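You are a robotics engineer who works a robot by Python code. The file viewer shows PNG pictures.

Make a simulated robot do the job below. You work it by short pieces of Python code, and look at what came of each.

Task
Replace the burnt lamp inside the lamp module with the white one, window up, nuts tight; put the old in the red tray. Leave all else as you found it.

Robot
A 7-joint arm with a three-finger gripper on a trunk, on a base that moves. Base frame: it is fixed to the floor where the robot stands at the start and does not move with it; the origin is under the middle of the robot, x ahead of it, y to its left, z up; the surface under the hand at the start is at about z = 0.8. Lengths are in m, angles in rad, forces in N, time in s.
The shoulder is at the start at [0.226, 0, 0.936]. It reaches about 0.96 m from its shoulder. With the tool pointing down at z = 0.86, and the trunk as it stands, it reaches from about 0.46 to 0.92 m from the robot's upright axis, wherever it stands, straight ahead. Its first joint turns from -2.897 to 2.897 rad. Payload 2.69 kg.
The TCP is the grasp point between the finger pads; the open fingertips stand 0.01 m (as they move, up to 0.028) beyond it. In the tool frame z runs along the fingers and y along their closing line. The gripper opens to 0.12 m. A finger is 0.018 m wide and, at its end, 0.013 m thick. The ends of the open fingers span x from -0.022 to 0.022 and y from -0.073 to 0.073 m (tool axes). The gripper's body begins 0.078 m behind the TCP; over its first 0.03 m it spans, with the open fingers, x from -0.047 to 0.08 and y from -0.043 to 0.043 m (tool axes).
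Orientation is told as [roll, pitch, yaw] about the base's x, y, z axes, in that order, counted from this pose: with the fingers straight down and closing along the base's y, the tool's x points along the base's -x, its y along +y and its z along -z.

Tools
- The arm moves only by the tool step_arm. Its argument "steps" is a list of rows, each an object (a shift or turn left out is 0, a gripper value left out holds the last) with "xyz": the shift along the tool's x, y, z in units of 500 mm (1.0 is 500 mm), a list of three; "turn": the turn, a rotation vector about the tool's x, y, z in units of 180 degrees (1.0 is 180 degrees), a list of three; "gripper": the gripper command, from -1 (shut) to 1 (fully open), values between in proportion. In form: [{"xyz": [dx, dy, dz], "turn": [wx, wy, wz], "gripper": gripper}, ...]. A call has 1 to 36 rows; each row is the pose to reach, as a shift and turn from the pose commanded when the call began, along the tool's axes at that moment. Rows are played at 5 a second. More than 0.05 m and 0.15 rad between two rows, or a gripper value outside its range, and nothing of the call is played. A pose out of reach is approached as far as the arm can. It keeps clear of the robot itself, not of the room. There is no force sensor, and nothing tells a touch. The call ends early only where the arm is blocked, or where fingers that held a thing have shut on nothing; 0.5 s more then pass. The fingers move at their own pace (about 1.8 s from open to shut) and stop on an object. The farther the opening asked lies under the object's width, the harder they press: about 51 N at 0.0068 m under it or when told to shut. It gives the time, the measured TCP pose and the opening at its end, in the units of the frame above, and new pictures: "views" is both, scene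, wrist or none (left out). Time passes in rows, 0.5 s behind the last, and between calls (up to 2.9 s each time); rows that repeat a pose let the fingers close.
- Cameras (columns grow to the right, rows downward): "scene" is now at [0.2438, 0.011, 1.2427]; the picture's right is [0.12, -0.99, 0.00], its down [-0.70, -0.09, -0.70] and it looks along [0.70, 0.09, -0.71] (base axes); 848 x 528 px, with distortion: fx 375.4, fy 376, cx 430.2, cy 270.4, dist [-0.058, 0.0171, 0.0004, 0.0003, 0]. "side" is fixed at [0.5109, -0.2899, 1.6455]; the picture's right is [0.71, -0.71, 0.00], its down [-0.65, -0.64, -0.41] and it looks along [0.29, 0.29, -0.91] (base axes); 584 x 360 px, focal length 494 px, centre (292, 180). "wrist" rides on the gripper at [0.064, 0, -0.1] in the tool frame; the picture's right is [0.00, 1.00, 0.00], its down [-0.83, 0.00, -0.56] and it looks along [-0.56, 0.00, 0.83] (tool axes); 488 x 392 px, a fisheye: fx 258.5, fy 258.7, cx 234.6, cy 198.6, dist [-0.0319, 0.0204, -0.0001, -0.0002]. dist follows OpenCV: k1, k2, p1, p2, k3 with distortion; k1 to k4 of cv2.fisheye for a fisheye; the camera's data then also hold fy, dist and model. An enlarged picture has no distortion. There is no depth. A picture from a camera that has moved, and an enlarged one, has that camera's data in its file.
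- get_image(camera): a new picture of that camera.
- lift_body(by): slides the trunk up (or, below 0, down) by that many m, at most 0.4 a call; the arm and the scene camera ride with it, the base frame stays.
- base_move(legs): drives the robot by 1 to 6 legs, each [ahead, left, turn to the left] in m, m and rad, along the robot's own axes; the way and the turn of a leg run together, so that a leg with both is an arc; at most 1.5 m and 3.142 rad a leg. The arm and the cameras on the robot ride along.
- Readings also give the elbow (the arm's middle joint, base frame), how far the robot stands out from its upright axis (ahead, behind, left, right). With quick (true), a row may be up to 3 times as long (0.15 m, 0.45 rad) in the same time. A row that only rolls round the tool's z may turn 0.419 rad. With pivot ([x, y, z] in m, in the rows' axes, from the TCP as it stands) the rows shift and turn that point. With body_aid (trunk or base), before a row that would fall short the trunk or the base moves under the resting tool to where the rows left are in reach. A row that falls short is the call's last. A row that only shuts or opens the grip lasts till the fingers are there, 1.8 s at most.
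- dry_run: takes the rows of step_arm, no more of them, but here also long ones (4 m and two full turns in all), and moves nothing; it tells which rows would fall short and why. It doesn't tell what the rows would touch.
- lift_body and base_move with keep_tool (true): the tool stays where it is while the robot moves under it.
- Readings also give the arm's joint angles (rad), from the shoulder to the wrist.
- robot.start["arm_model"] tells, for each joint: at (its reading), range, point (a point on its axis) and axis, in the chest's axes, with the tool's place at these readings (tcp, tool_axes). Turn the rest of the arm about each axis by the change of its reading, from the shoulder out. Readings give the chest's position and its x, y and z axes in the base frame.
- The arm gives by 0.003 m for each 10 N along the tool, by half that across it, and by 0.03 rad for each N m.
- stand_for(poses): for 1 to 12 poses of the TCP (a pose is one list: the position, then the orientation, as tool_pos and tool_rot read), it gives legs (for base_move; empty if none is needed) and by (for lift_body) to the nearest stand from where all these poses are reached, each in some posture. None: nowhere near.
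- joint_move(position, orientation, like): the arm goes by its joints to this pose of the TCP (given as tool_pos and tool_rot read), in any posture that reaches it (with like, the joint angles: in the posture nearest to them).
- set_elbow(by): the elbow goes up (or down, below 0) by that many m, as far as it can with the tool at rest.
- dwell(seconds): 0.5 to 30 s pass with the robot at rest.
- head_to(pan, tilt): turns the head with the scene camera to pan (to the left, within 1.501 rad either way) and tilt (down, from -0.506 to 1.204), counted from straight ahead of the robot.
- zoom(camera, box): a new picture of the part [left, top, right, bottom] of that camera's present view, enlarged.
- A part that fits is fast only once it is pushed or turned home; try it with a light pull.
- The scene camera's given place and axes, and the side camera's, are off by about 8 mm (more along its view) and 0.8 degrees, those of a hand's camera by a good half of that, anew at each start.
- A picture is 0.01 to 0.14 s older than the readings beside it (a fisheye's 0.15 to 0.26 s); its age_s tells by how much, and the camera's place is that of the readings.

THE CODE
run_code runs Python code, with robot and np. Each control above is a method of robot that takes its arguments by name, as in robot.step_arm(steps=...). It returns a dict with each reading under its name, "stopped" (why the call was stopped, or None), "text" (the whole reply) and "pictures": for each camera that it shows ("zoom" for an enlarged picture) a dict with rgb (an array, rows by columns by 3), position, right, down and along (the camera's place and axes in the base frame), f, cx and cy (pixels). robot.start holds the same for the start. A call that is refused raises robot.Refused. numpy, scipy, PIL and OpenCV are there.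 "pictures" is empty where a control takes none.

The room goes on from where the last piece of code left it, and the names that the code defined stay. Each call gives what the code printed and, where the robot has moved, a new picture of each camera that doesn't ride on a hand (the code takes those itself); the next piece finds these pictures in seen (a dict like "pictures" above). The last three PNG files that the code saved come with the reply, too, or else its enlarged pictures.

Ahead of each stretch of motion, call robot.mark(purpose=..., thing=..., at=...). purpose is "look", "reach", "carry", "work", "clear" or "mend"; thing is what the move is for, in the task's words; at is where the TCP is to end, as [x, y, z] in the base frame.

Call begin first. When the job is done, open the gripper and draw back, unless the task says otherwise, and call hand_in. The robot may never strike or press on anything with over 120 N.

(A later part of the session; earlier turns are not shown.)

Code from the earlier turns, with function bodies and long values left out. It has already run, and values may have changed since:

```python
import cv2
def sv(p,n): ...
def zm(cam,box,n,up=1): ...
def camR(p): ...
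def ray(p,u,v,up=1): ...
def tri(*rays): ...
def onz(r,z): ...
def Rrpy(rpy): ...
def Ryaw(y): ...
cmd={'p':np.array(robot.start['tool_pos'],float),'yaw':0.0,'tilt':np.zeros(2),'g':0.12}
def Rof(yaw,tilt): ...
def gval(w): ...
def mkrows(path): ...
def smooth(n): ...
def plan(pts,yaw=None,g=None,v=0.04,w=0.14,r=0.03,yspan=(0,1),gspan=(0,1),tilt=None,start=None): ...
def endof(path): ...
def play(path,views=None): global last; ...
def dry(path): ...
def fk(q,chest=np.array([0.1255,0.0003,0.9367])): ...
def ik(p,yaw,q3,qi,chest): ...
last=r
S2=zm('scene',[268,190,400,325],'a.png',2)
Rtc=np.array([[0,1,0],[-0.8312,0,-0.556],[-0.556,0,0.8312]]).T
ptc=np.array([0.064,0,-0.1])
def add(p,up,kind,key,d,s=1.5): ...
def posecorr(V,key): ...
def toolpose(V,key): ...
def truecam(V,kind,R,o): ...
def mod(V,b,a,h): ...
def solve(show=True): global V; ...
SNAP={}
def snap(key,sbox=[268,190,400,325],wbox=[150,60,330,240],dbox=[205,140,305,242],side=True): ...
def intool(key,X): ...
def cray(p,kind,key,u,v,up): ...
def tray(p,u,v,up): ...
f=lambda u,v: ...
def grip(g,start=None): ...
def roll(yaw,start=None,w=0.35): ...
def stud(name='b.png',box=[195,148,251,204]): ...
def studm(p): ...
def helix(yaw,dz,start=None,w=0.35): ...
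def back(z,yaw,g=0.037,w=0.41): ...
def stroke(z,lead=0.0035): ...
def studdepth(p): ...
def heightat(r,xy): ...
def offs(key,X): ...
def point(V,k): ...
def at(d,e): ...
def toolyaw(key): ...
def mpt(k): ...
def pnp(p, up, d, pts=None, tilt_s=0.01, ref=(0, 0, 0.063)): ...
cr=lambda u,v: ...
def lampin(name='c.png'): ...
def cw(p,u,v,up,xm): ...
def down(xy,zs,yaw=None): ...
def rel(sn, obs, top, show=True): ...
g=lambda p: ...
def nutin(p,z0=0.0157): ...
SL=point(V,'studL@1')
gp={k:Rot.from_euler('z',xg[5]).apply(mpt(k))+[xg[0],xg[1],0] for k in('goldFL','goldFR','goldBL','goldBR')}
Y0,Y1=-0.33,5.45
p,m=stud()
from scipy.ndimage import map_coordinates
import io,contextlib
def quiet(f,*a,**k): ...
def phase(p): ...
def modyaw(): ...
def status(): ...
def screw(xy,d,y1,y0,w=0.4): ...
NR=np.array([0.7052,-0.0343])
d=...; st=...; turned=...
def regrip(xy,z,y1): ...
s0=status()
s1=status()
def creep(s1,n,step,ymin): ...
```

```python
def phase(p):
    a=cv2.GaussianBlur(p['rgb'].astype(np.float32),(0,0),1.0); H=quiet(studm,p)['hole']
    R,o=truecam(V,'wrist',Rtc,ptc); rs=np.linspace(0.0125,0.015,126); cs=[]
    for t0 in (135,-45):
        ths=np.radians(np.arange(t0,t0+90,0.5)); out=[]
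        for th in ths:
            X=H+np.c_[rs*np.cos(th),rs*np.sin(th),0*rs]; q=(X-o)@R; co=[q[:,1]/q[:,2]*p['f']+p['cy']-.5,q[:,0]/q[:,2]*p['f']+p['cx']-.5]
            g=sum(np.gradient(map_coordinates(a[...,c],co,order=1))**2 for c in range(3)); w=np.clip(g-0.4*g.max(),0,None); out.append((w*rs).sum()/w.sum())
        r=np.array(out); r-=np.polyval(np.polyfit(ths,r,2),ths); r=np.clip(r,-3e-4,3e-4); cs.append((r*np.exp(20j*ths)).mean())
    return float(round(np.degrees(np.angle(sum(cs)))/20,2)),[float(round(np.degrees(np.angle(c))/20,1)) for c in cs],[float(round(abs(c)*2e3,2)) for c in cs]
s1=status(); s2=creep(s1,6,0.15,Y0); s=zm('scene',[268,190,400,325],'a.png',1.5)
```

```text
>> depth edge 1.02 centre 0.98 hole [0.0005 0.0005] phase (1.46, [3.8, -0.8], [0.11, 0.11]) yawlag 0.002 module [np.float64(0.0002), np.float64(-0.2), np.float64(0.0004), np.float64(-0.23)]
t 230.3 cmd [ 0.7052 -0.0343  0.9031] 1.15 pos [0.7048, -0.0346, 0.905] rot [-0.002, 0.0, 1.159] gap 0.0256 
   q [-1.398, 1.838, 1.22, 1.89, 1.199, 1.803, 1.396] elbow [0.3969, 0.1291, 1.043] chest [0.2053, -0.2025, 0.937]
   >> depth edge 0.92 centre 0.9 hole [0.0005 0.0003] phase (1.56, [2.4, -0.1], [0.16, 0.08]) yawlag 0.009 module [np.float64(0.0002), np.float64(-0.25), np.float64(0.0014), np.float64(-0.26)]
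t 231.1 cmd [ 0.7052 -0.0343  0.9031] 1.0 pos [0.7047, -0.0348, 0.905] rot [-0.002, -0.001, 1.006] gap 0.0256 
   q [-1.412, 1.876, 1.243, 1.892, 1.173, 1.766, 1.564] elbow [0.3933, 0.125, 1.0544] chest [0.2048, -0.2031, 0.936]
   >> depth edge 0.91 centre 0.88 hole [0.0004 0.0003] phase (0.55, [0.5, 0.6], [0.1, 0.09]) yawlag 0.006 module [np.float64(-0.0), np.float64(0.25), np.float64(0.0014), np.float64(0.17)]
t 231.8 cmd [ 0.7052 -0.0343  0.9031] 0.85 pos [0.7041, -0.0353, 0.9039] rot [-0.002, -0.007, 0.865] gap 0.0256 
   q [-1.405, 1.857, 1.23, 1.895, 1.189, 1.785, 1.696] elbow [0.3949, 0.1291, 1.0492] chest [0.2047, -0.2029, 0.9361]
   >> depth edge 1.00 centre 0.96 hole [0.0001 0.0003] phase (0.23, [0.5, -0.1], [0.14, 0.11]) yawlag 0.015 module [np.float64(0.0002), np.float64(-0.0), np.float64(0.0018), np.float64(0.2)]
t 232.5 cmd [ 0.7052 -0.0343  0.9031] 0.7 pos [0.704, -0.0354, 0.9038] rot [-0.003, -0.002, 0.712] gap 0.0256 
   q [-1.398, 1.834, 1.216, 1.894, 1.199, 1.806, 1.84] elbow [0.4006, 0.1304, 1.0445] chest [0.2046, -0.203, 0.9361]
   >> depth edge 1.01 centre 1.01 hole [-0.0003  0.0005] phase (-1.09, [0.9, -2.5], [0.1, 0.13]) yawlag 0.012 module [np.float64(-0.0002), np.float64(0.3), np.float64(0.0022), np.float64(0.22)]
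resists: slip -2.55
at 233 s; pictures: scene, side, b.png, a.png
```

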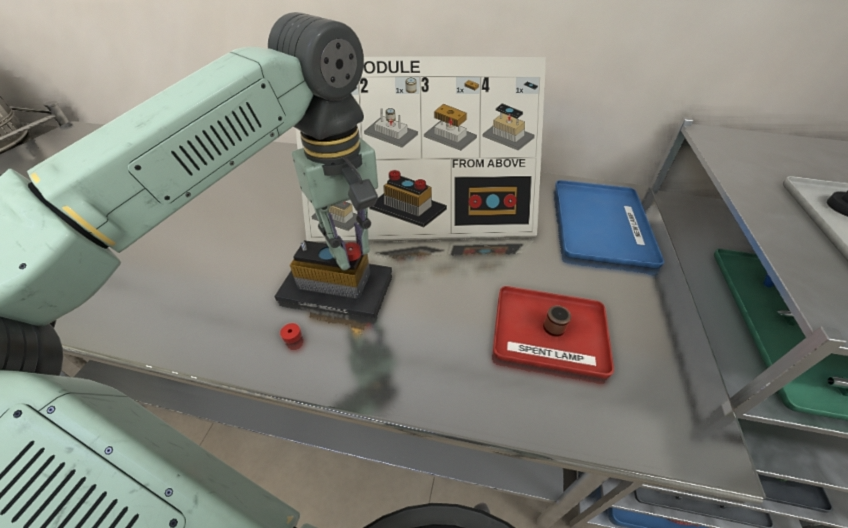

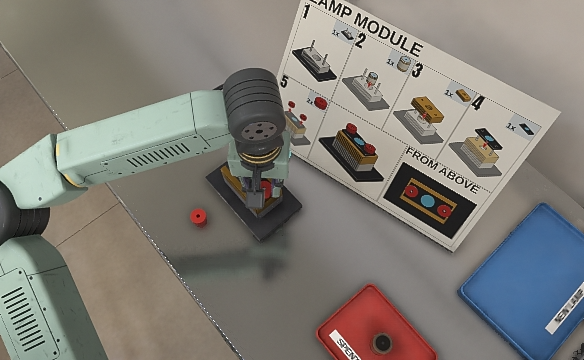

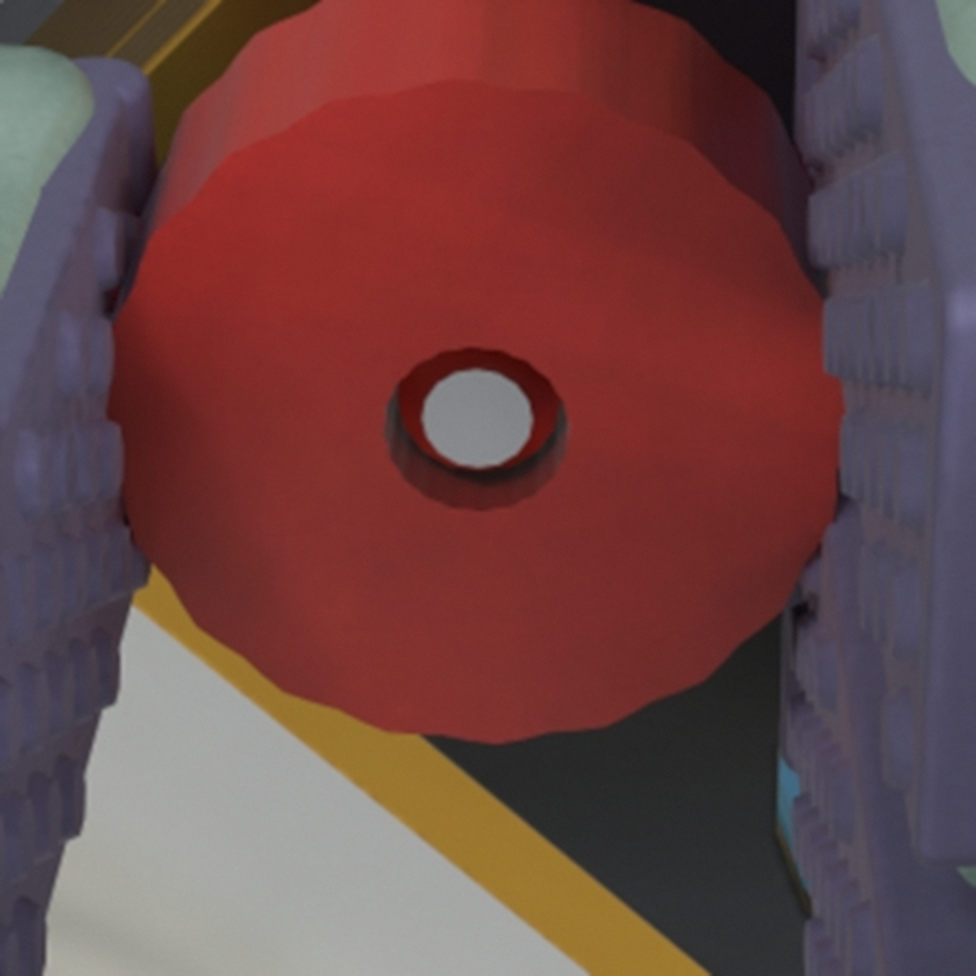

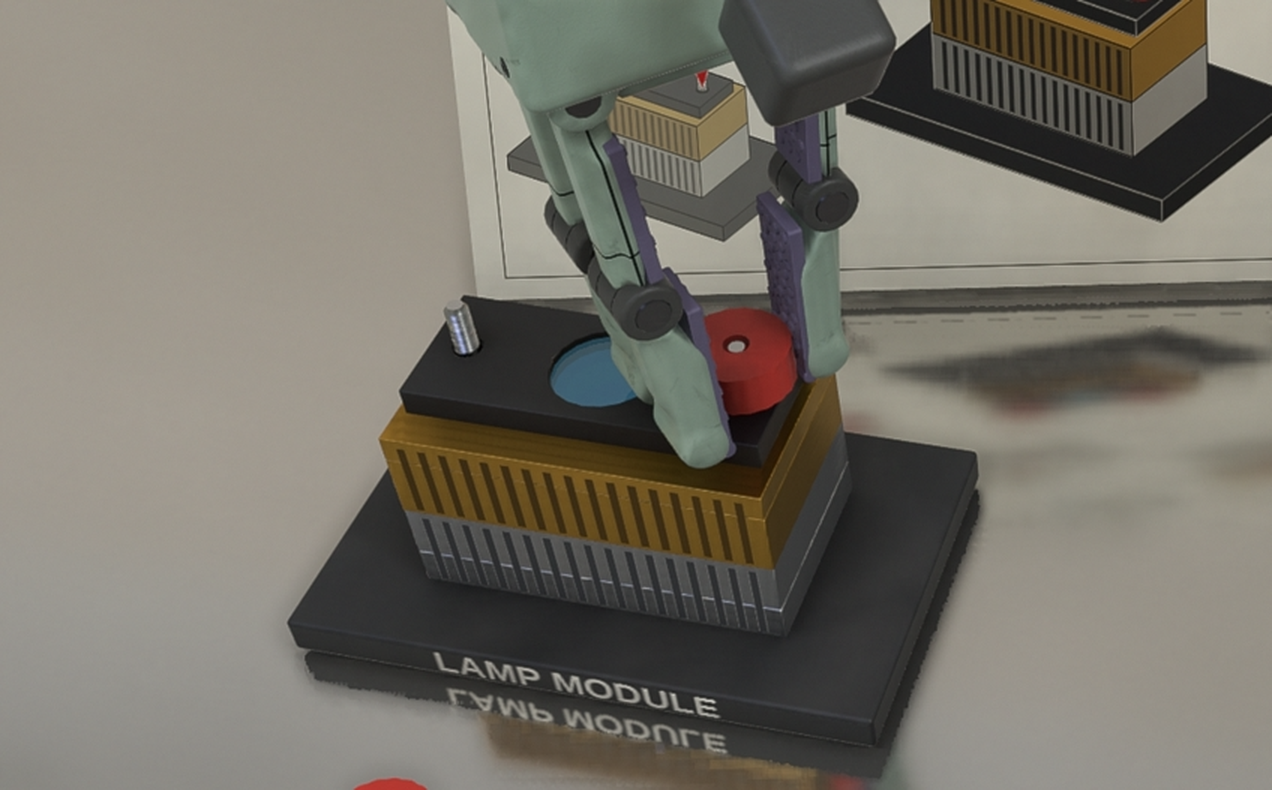

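```python
def finish(s1,n,step=0.1,ymin=-0.33):
    m0=s1[3][0]
    for k in range(n):
        if cmd['yaw']-step<ymin: break
        play([(np.array(cmd['p']),cmd['yaw']-step,None,cmd['tilt'])]); s2=status()
        slip=(s2[1]-s1[1]+12)%18-12; s1=s2
        if slip<-0.6*np.degrees(step) or s2[2]>0.035 or abs(s2[3][0]-m0)>0.006: print('resists: slip',slip); break
    return s2
s2=finish(s2,5)
```

```text
t 233.1 cmd [ 0.7052 -0.0343  0.9031] 0.6 pos [0.7039, -0.0354, 0.9038] rot [-0.001, -0.002, 0.617] gap 0.0256 
   q [-1.407, 1.857, 1.23, 1.892, 1.183, 1.785, 1.946] elbow [0.3961, 0.1275, 1.0504] chest [0.2046, -0.2031, 0.9355]
   >> depth edge 0.95 centre 0.94 hole [-0.0003  0.0005] phase (-2.11, [-1.2, -2.7], [0.08, 0.12]) yawlag 0.017 module [np.float64(-0.0004), np.float64(0.6), np.float64(0.0016), np.float64(0.74)]
t 233.6 cmd [ 0.7052 -0.0343  0.9031] 0.5 pos [0.7037, -0.0355, 0.9038] rot [-0.002, -0.002, 0.516] gap 0.0259 
   q [-1.401, 1.843, 1.22, 1.894, 1.194, 1.798, 2.04] elbow [0.3948, 0.1313, 1.0442] chest [0.2047, -0.2031, 0.9356]
   >> depth edge 0.93 centre 0.91 hole [-0.0003  0.0003] phase (-3.67, [-4.5, -2.9], [0.12, 0.12]) yawlag 0.016 module [np.float64(-0.0003), np.float64(0.56), np.float64(0.0019), np.float64(0.61)]
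t 234.1 cmd [ 0.7052 -0.0343  0.9031] 0.4 pos [0.7047, -0.0356, 0.9029] rot [-0.003, -0.003, 0.416] gap 0.0259 
   q [-1.408, 1.855, 1.232, 1.897, 1.185, 1.782, 2.145] elbow [0.3943, 0.1296, 1.0502] chest [0.2052, -0.2023, 0.9376]
   >> depth edge 0.85 centre 0.82 hole [-0.0006  0.0002] phase (-3.93, [-1.2, -4.5], [0.03, 0.14]) yawlag 0.016 module [np.float64(0.0), np.float64(-0.65), np.float64(0.0003), np.float64(-0.88)]
t 234.6 cmd [ 0.7052 -0.0343  0.9031] 0.3 pos [0.7045, -0.0358, 0.9027] rot [0.003, 0.001, 0.316] gap 0.0259 
   q [-1.4, 1.845, 1.227, 1.894, 1.194, 1.799, 2.239] elbow [0.3977, 0.1285, 1.0462] chest [0.2052, -0.2023, 0.9375]
   >> depth edge 0.88 centre 0.86 hole [-0.0011  0.0002] phase (-7.19, [-7.2, -7.2], [0.17, 0.16]) yawlag 0.016 module [np.float64(-0.0003), np.float64(-0.45), np.float64(0.0004), np.float64(-0.68)]
t 235.1 cmd [ 0.7052 -0.0343  0.9031] 0.2 pos [0.7046, -0.0362, 0.9031] rot [-0.001, 0.005, 0.206] gap 0.0259 
   q [-1.395, 1.827, 1.216, 1.89, 1.201, 1.813, 2.346] elbow [0.3996, 0.1302, 1.043] chest [0.2055, -0.2024, 0.9374]
   >> depth edge 0.88 centre 0.88 hole [-0.0009  0.0001] phase (5.93, [5.1, 7.3], [0.2, 0.12]) yawlag 0.006 module [np.float64(0.0007), np.float64(-0.16), np.float64(0.0001), np.float64(-0.63)]
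resists: slip -4.879999999999999
at 235 s; pictures: scene, side, b.png
```

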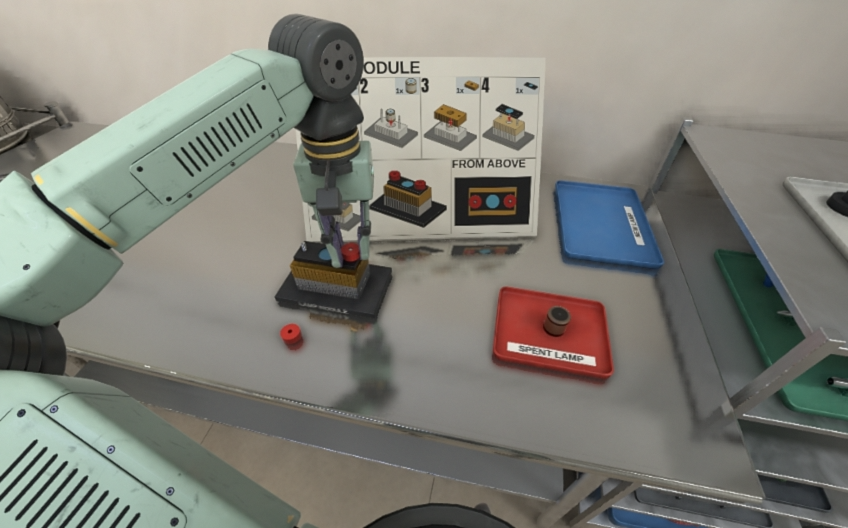

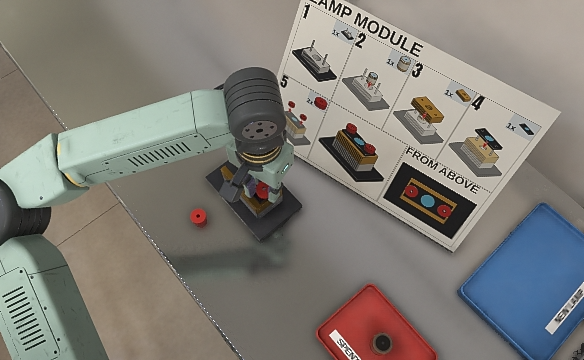

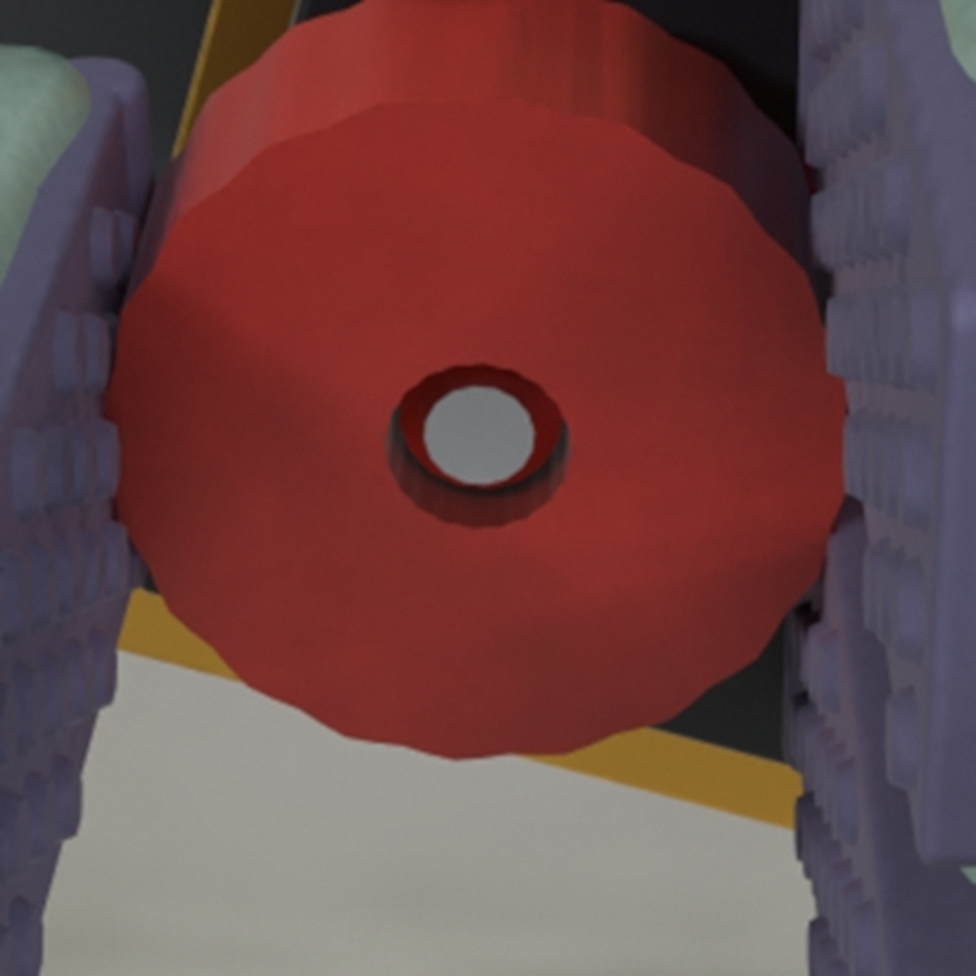

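```python
for k in range(2):
    play([(np.array(cmd['p']),cmd['yaw']-0.18*f,None,cmd['tilt']) for f in (0.5,1)]); s3=status(); print('slip',(s3[1]-s2[1]+14)%18-14,'of',np.degrees(0.18)); s2=s3
```

```text
t 235.8 cmd [ 0.7052 -0.0343  0.9031] 0.02 pos [0.7043, -0.0364, 0.9023] rot [-0.005, -0.002, 0.031] gap 0.0259 
   q [-1.408, 1.857, 1.237, 1.895, 1.182, 1.778, 2.532] elbow [0.3948, 0.1276, 1.0509] chest [0.2056, -0.2023, 0.9376]
   >> depth edge 0.93 centre 0.94 hole [-0.0009 -0.    ] phase (-5.19, [-6.5, -4.1], [0.11, 0.13]) yawlag 0.011 module [np.float64(-0.0005), np.float64(-0.38), np.float64(0.0018), np.float64(-0.98)]
slip -11.120000000000001 of 10.313240312354818
t 236.9 cmd [ 0.7052 -0.0343  0.9031] -0.16 pos [0.704, -0.0362, 0.9023] rot [-0.002, 0.001, -0.157] gap 0.0257 
   q [-1.398, 1.833, 1.22, 1.895, 1.199, 1.805, 2.707] elbow [0.3983, 0.1307, 1.0433] chest [0.2056, -0.2022, 0.9377]
   >> depth edge 0.92 centre 0.94 hole [-0.0011  0.0001] phase (5.57, [4.7, 6.3], [0.1, 0.12]) yawlag 0.003 module [np.float64(-0.0016), np.float64(-0.48), np.float64(0.0036), np.float64(-1.04)]
slip -7.239999999999998 of 10.313240312354818
at 237 s; pictures: scene, side, b.png
```

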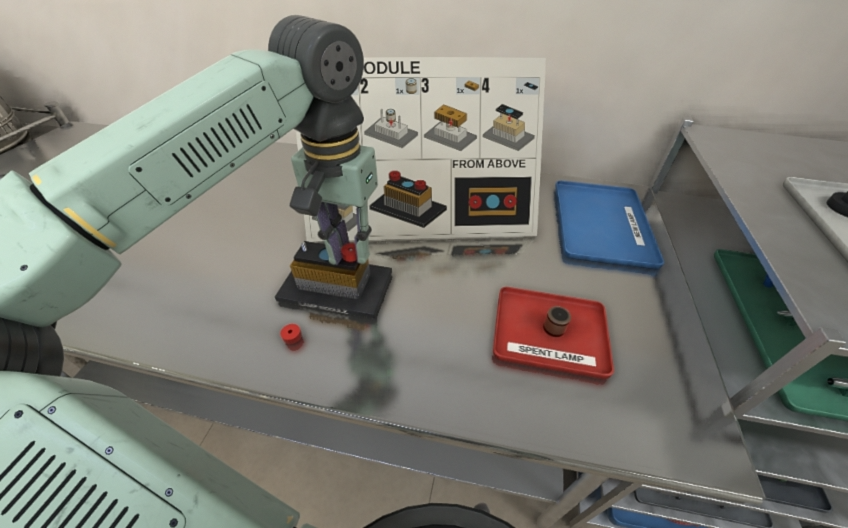

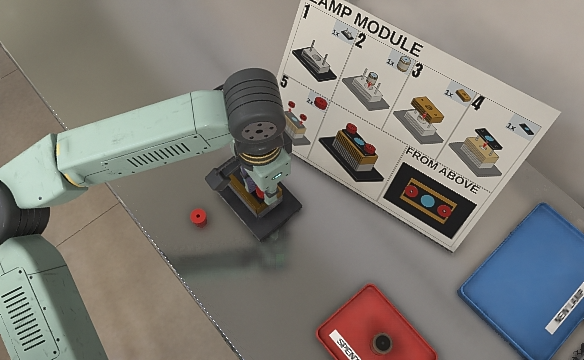

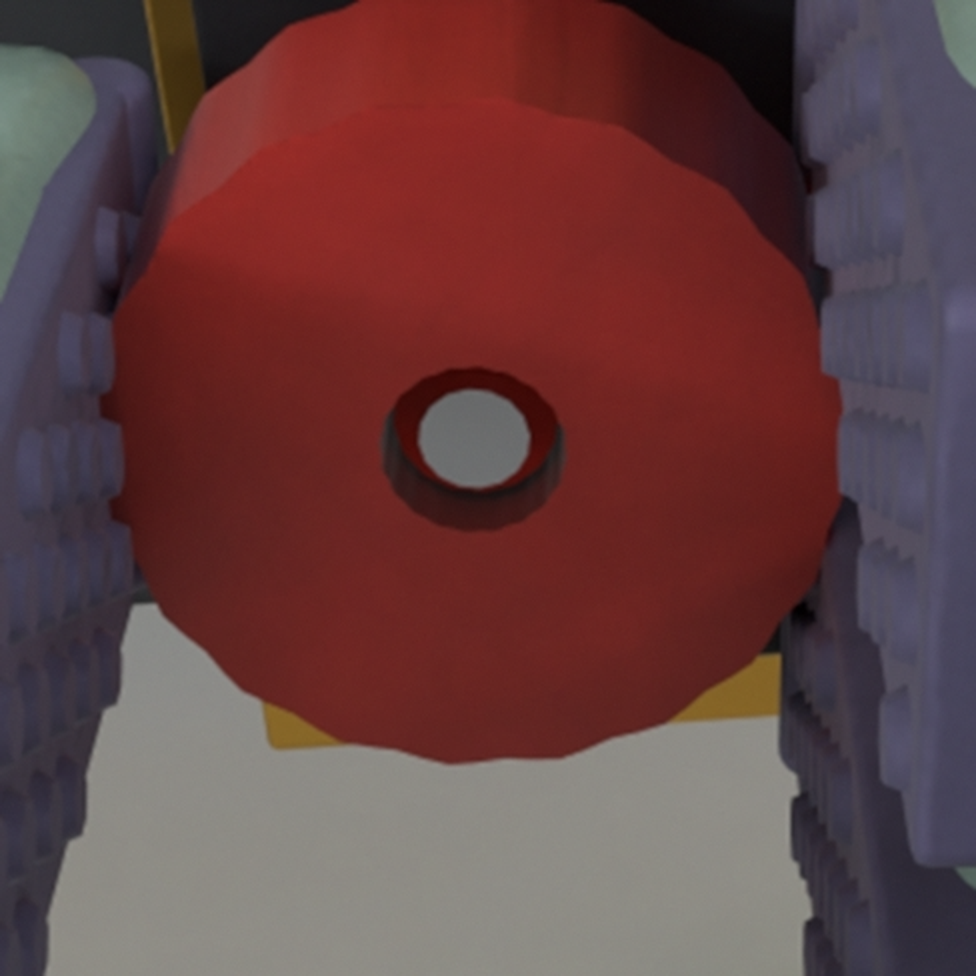

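```python
robot.mark(purpose='clear',thing='right nut',at=[*NR,0.925])
a=grip(0.042); a+=plan([[*NR,0.925]],v=0.012); play(a)
x,y=V['pkL'][:2]+[0.0007,0.0007]
pa=plan([[*NR,0.942],[0.65,0.005,0.94],[x,y,0.90],[x,y,0.853]],yaw=2.7,v=0.032,w=0.145,r=0.018,yspan=(0.0,0.95))
pa+=plan([[x,y,0.8312]],v=0.008,start=endof(pa))
r=dry(pa); assert 'every row' in r['text']
robot.mark(purpose='reach',thing='left nut',at=[x,y,0.831]); play(pa)
```

```text
t 239.0 cmd [ 0.7052 -0.0343  0.925 ] -0.16 pos [0.7042, -0.0333, 0.9231] rot [-0.003, 0.003, -0.164] gap 0.0425 
   q [-1.393, 1.857, 1.187, 1.859, 1.173, 1.838, 2.726] elbow [0.4004, 0.1282, 1.0521] chest [0.2055, -0.2022, 0.9377]
every row is in reach
t 244.6 cmd [0.6046 0.0356 0.8312] 2.7 pos [0.6034, 0.0332, 0.83] rot [0.0, -0.002, 2.7] gap 0.0425 
   q [-1.808, 1.866, 1.354, 2.154, 1.206, 1.587, 0.059] elbow [0.2607, 0.14, 1.05] chest [0.2055, -0.2022, 0.9377]
at 245 s; pictures: scene, side
```

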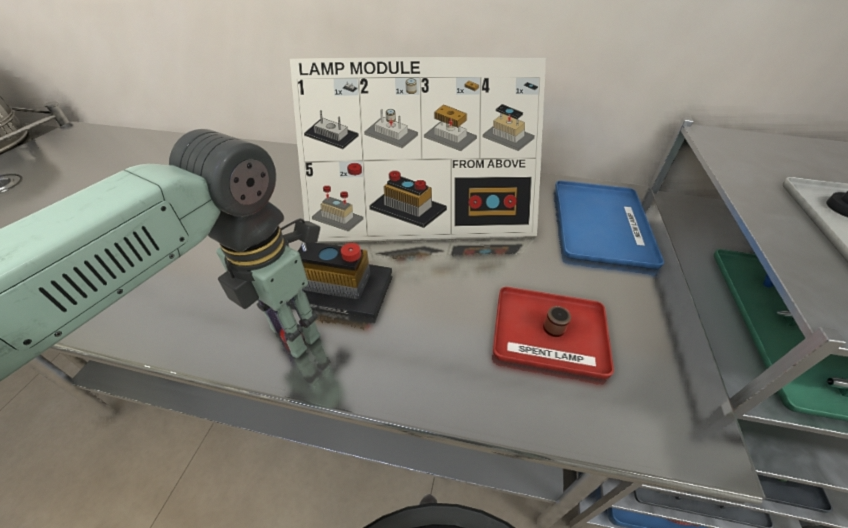

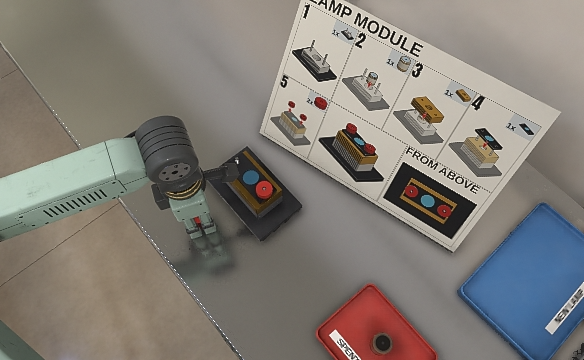

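```python
p,m=stud(); print(nutin(p)); w=zm('wrist',[110,20,350,260],'c.png',2)
```

```text
{'hole': array([ 0.0001, -0.0008,  0.0157]), 'd': array([5.9219, 6.5479]), 'depth_mm': np.float64(4.53), 'dy_mm': np.float64(-0.11), 'area': np.float64(2.9)}
{'hole': array([ 0.0001, -0.0008,  0.0157]), 'd': array([5.9219, 6.5479]), 'depth_mm': np.float64(4.53), 'dy_mm': np.float64(-0.11), 'area': np.float64(2.9)}
(array([ 0.0001, -0.0008,  0.0157]), np.float64(0.013400000000000002))
at 245 s; pictures: b.png, c.png
```

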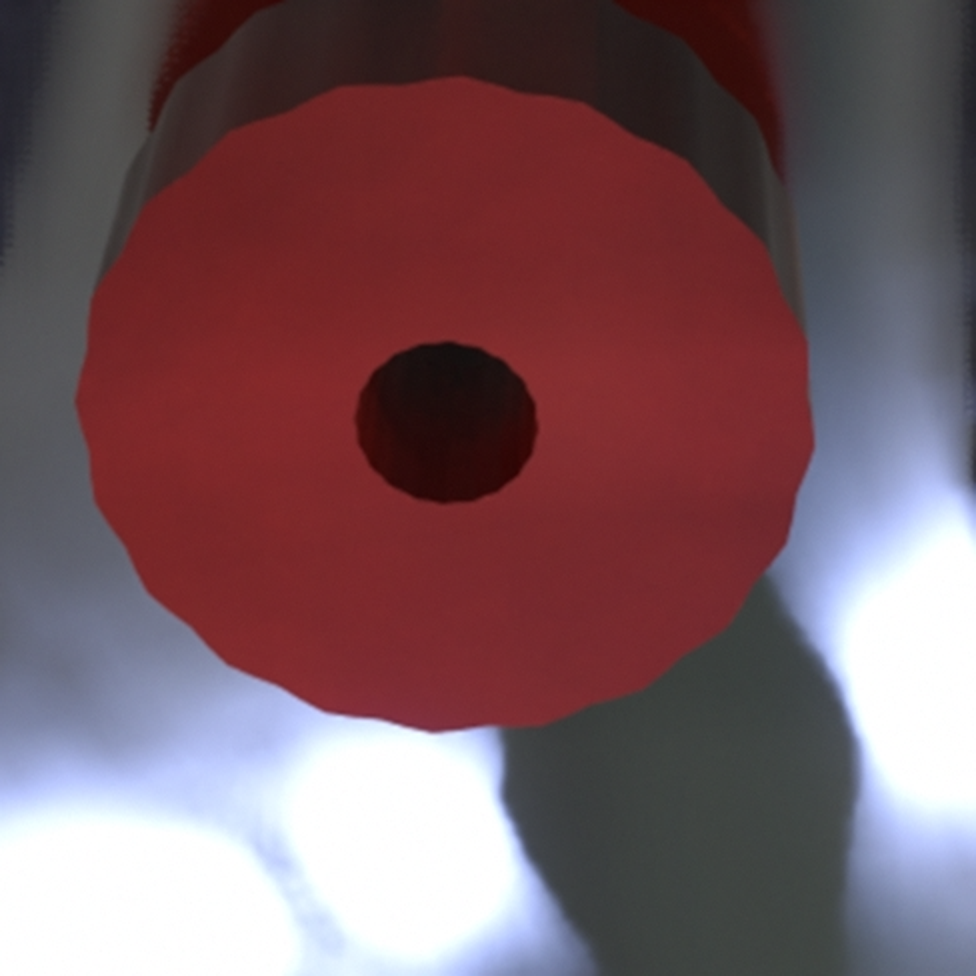

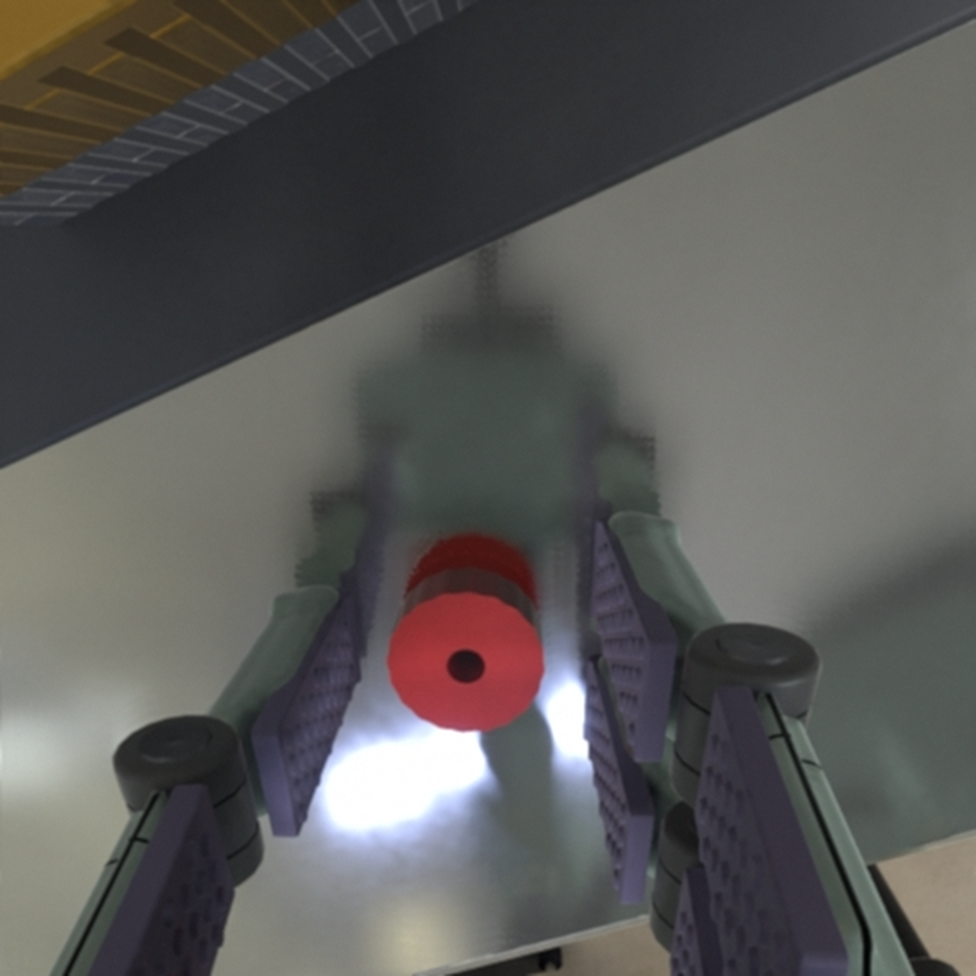

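```python
p1=cmd['p']+Ryaw(cmd['yaw'])@np.array([0,-0.0006,0])
a=[(p1,cmd['yaw'],0.034,cmd['tilt'])]; a+=grip(0.019,endof(a)); play(a)
assert 0.025<last['finger_gap']<0.03
NL=SL[:2]+[0.0003,0.0003]; x,y=p1[:2]
pa=plan([[x,y,0.85]],v=0.008)
pa+=plan([[x,y,0.895],[0.65,0.038,0.94],[*NL,0.943],[*NL,0.933]],yaw=5.63,v=0.03,w=0.145,r=0.02,yspan=(0.0,0.95),start=endof(pa))
pa+=plan([[*NL,0.9235]],v=0.004,start=endof(pa)); print(len(pa))
r=dry(pa); assert 'every row' in r['text']
robot.mark(purpose='carry',thing='left nut onto its stud',at=[*NL,0.908]); play(pa)
```

```text
t 246.2 cmd [0.6049 0.0361 0.8312] 2.7 pos [0.6033, 0.0336, 0.83] rot [0.0, -0.002, 2.698] gap 0.0256 
   q [-1.808, 1.866, 1.354, 2.154, 1.206, 1.587, 0.061] elbow [0.2607, 0.14, 1.05] chest [0.2055, -0.2022, 0.9377]
29
every row is in reach
t 252.4 cmd [0.71   0.0396 0.9235] 5.63 pos [0.7083, 0.0387, 0.9233] rot [0.0, -0.002, -0.655] gap 0.0256 
   q [-1.496, 1.974, 1.323, 1.731, 1.129, 1.731, -2.81] elbow [0.3645, 0.123, 1.0846] chest [0.2054, -0.2023, 0.9374]
at 252 s; pictures: scene, side
```

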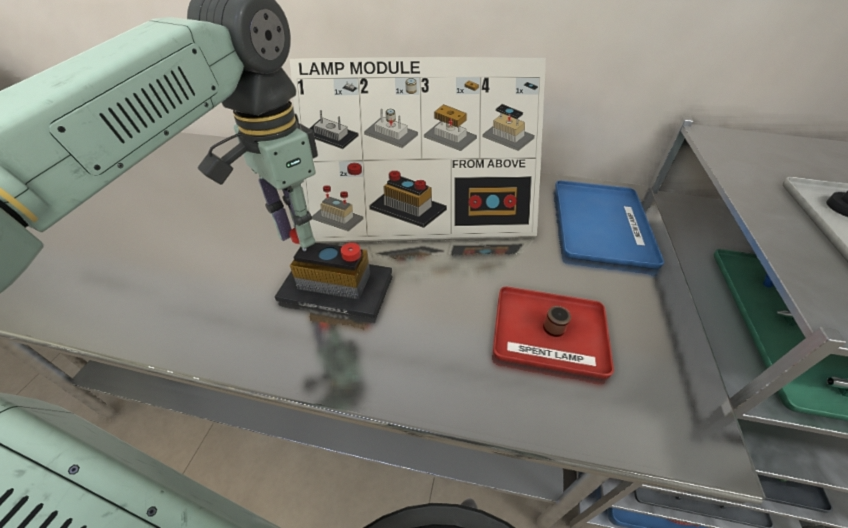

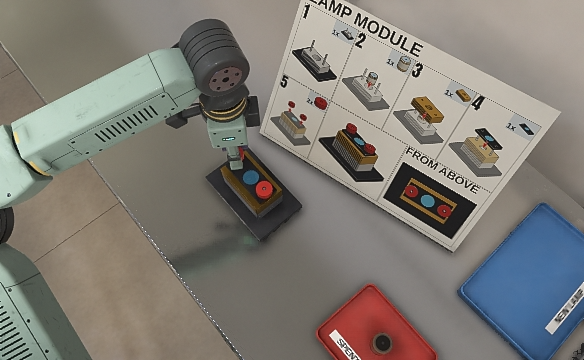

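```python
s=snap('32',sbox=[255,195,400,320],wbox=[60,0,330,270],side=False); p,m=stud(); print(nutin(p))
```

```text
{'hole': array([0.0005, 0.0003, 0.0157]), 'd': array([5.1992, 6.4247]), 'depth_mm': np.float64(3.59), 'dy_mm': np.float64(-0.58), 'area': np.float64(3.8)}
{'hole': array([0.0005, 0.0003, 0.0157]), 'd': array([5.1992, 6.4247]), 'depth_mm': np.float64(3.59), 'dy_mm': np.float64(-0.58), 'area': np.float64(3.8)}
(array([0.0005, 0.0003, 0.0157]), np.float64(0.013871604938271604))
at 252 s; pictures: a.png, c.png, b.png
```

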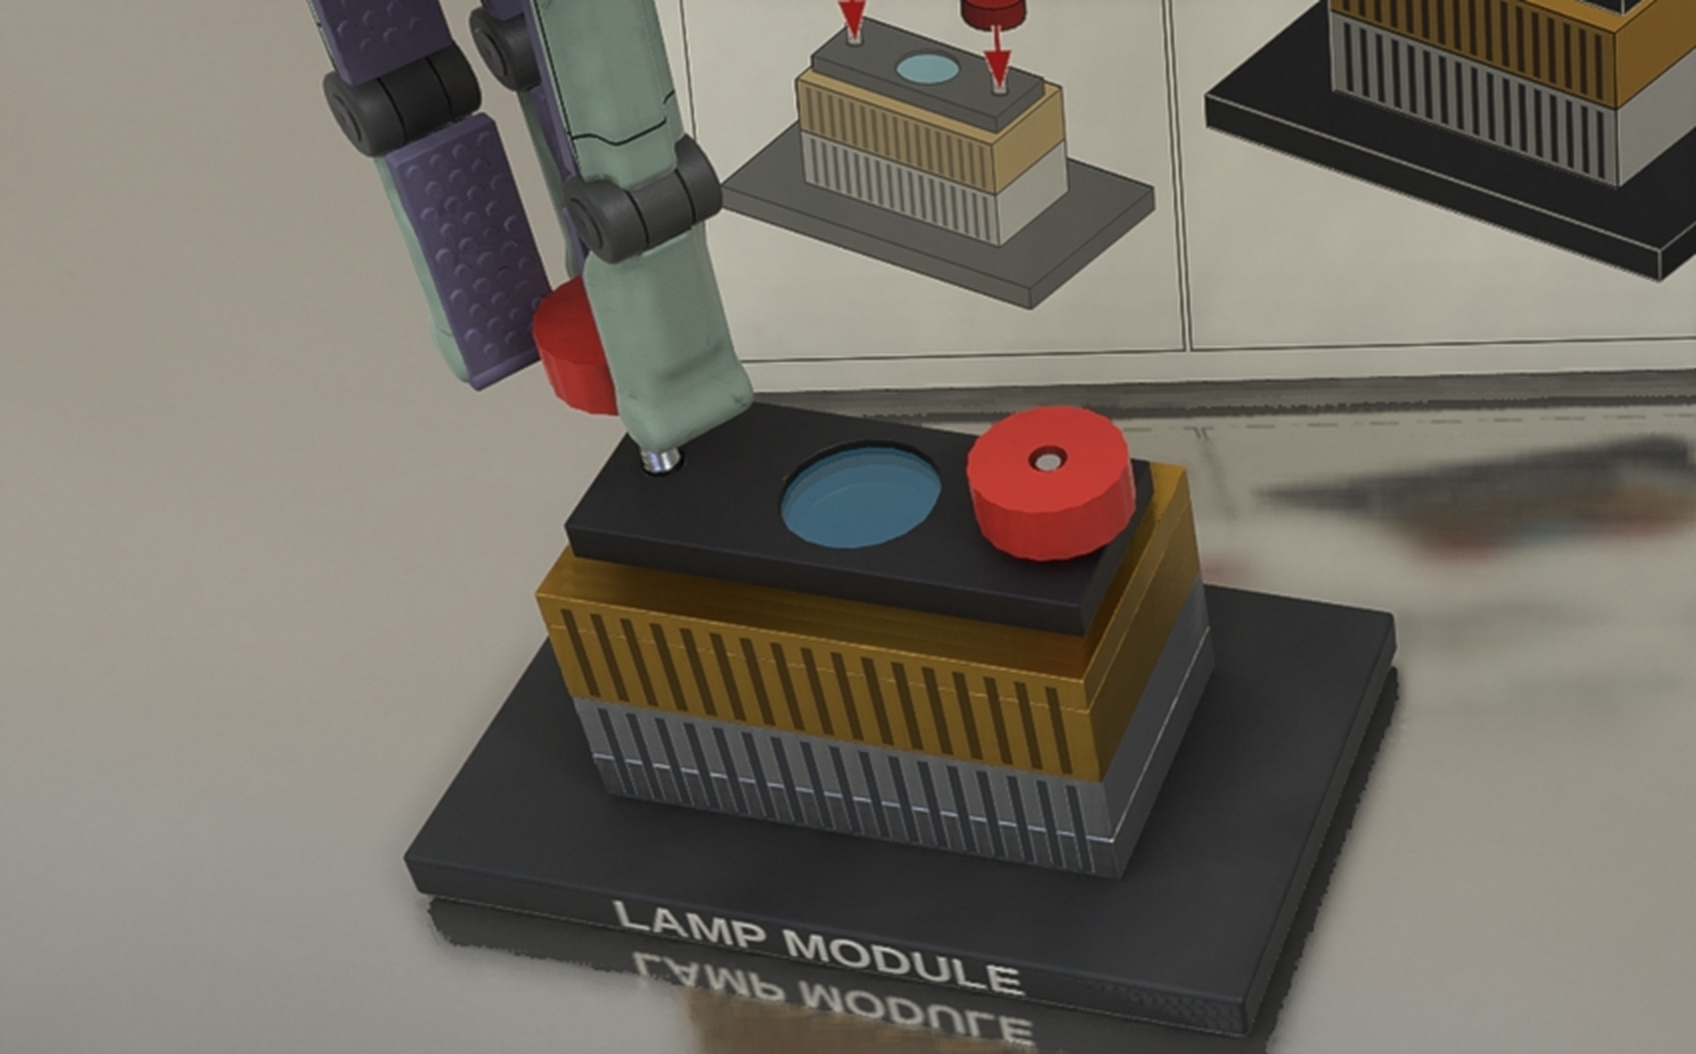

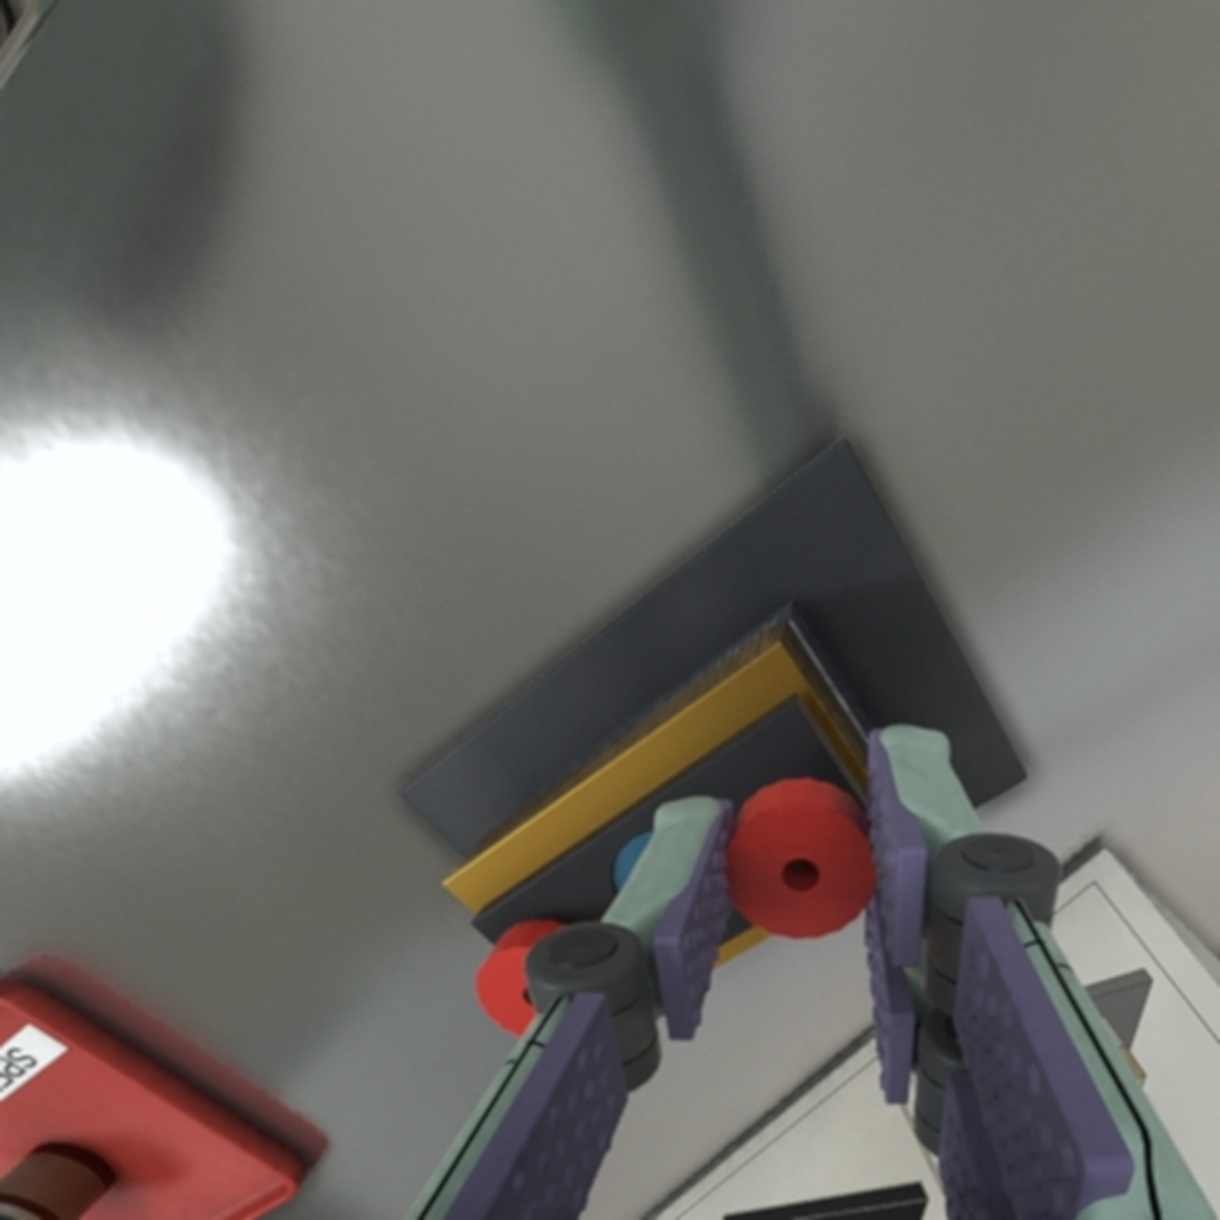

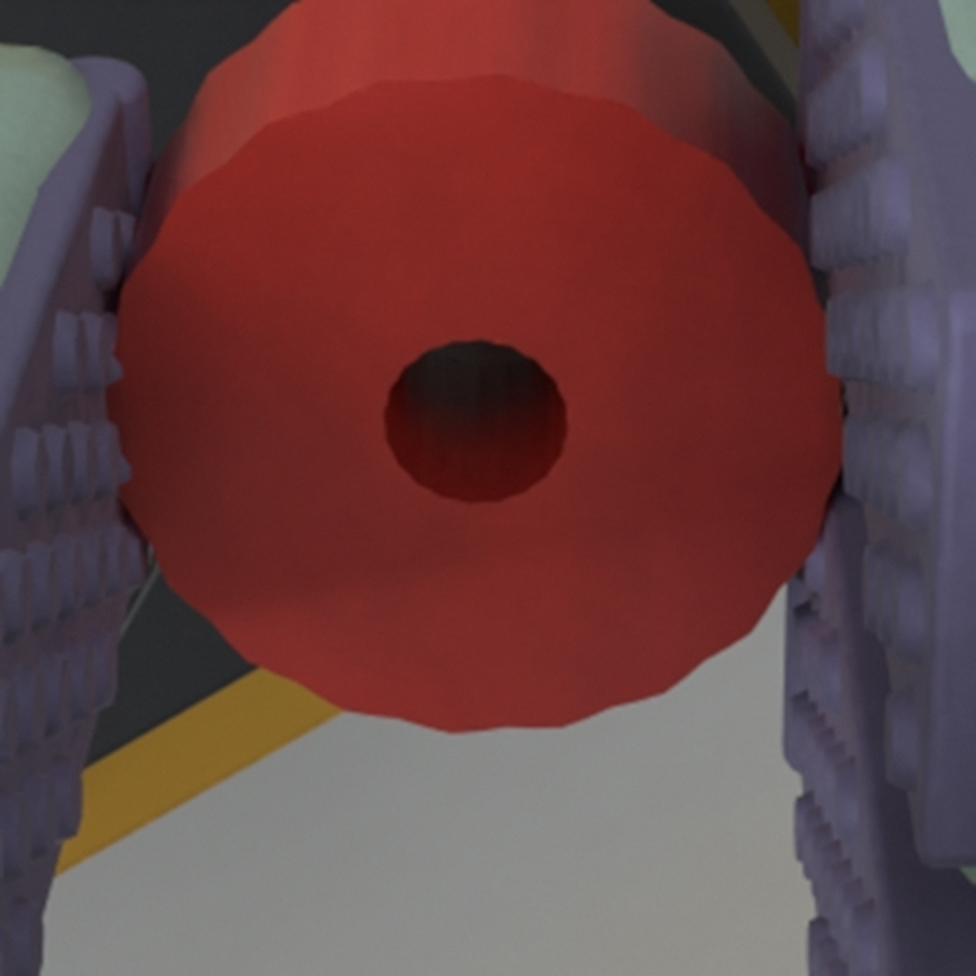

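```python
s=SNAP['32']
xm,e=pnp(s['w'],2.5,dict(baseFR=(400,794),baseFL=(844,440),baseBL=(1027,777),goldFL=(780,640),goldFR=(442,883),stFL=(789,620)),pts=gp,ref=mpt('studL'),tilt_s=0.005)
H=onz(tray(p,476,422,2),0.0157); print(H)
add(s['s'],2,'scene','s32',at(dict(baseFL=(402,857),baseFR=(1244,1001),baseBR=(1393,614),nutR=(1048,459)),'1'),1.5); solve(False)
o,d=cray(s['s'],'scene','s32',534,340,2); n=np.array([-d[1],d[0]]); n/=np.linalg.norm(n); print('left edge from stud axis',(o[:2]-point(V,'studL@1')[:2])@n,n)
o,d=cray(S2,'scene','s2',536,420,2); n=np.array([-d[1],d[0]]); n/=np.linalg.norm(n); print('ref',(o[:2]-point(V,'nutL')[:2])@n)
print('move',(Ryaw(cmd['yaw'])@(e-H))[:2])
```

```text
tool in module [-0.0003  0.0371  0.121 ] yaw err 0.9883 tilt [0.001 0.005] ref in tool [-0.0004  0.0002  0.0359] rms 0.75
[0.0001 0.0003 0.0157]
rms 0.6278093945958267 [('s2', 'sbFR', array([2.6, 2.1])), ('d', 'plFR', array([0.5, 2.9]))]
left edge from stud axis 0.013999943499062743 [-0.5434  0.8395]
ref 0.013739397208878224
move [ 0.0003 -0.0004]
at 252 s; pictures: none, as the robot has not moved
```

```python
NL=NL+[0.0003,-0.0002]
play(down(NL,[0.9215,0.919,0.917,0.915,0.9125]))
lag=last['tool_pos'][2]-cmd['p'][2]; print('lag',lag); assert lag<0.002
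play(down(NL,[0.9095,0.9075,0.906])); st=status(); d=st[0]; assert 4.3<d<5.4
Y0,Y1=-0.17,5.63
robot.mark(purpose='work',thing='left nut (screw on)',at=[*NL,0.904])
play(helix(Y0,-0.0005,w=0.36)); st=status(); turned=Y1-Y0
```

```text
t 253.8 cmd [0.7103 0.0394 0.9125] 5.63 pos [0.7108, 0.0389, 0.9105] rot [0.0, -0.002, -0.655] gap 0.0256 
   q [-1.497, 1.96, 1.339, 1.751, 1.143, 1.712, -2.819] elbow [0.3618, 0.1211, 1.0826] chest [0.2055, -0.2022, 0.9373]
lag -0.0020000000000000018
t 254.4 cmd [0.7103 0.0394 0.906 ] 5.63 pos [0.7094, 0.039, 0.9086] rot [0.002, -0.002, -0.655] gap 0.0256 
   q [-1.499, 1.957, 1.342, 1.756, 1.147, 1.707, -2.82] elbow [0.3625, 0.1226, 1.0784] chest [0.2052, -0.2021, 0.9375]
   >> depth edge 4.97 centre 4.55 hole [0.0002 0.0003] phase (7.66, [7.6, 7.7], [0.04, 0.07]) yawlag -0.002 module [np.float64(-0.0028), np.float64(-0.6), np.float64(0.0031), np.float64(-0.83)]
t 258.5 cmd [0.7103 0.0394 0.9055] -0.17 pos [0.7103, 0.0389, 0.908] rot [0.0, 0.001, -0.164] gap 0.0256 
   q [-1.452, 1.812, 1.234, 1.754, 1.26, 1.848, 2.918] elbow [0.3817, 0.1368, 1.0343] chest [0.2052, -0.2023, 0.9374]
   >> depth edge 4.13 centre 3.63 hole [0.0001 0.0002] phase (6.24, [4.2, -8.7], [0.11, 0.08]) yawlag 0.006 module [np.float64(-0.0019), np.float64(-0.43), np.float64(0.0021), np.float64(-0.79)]
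at 258 s; pictures: scene, side, b.png
```

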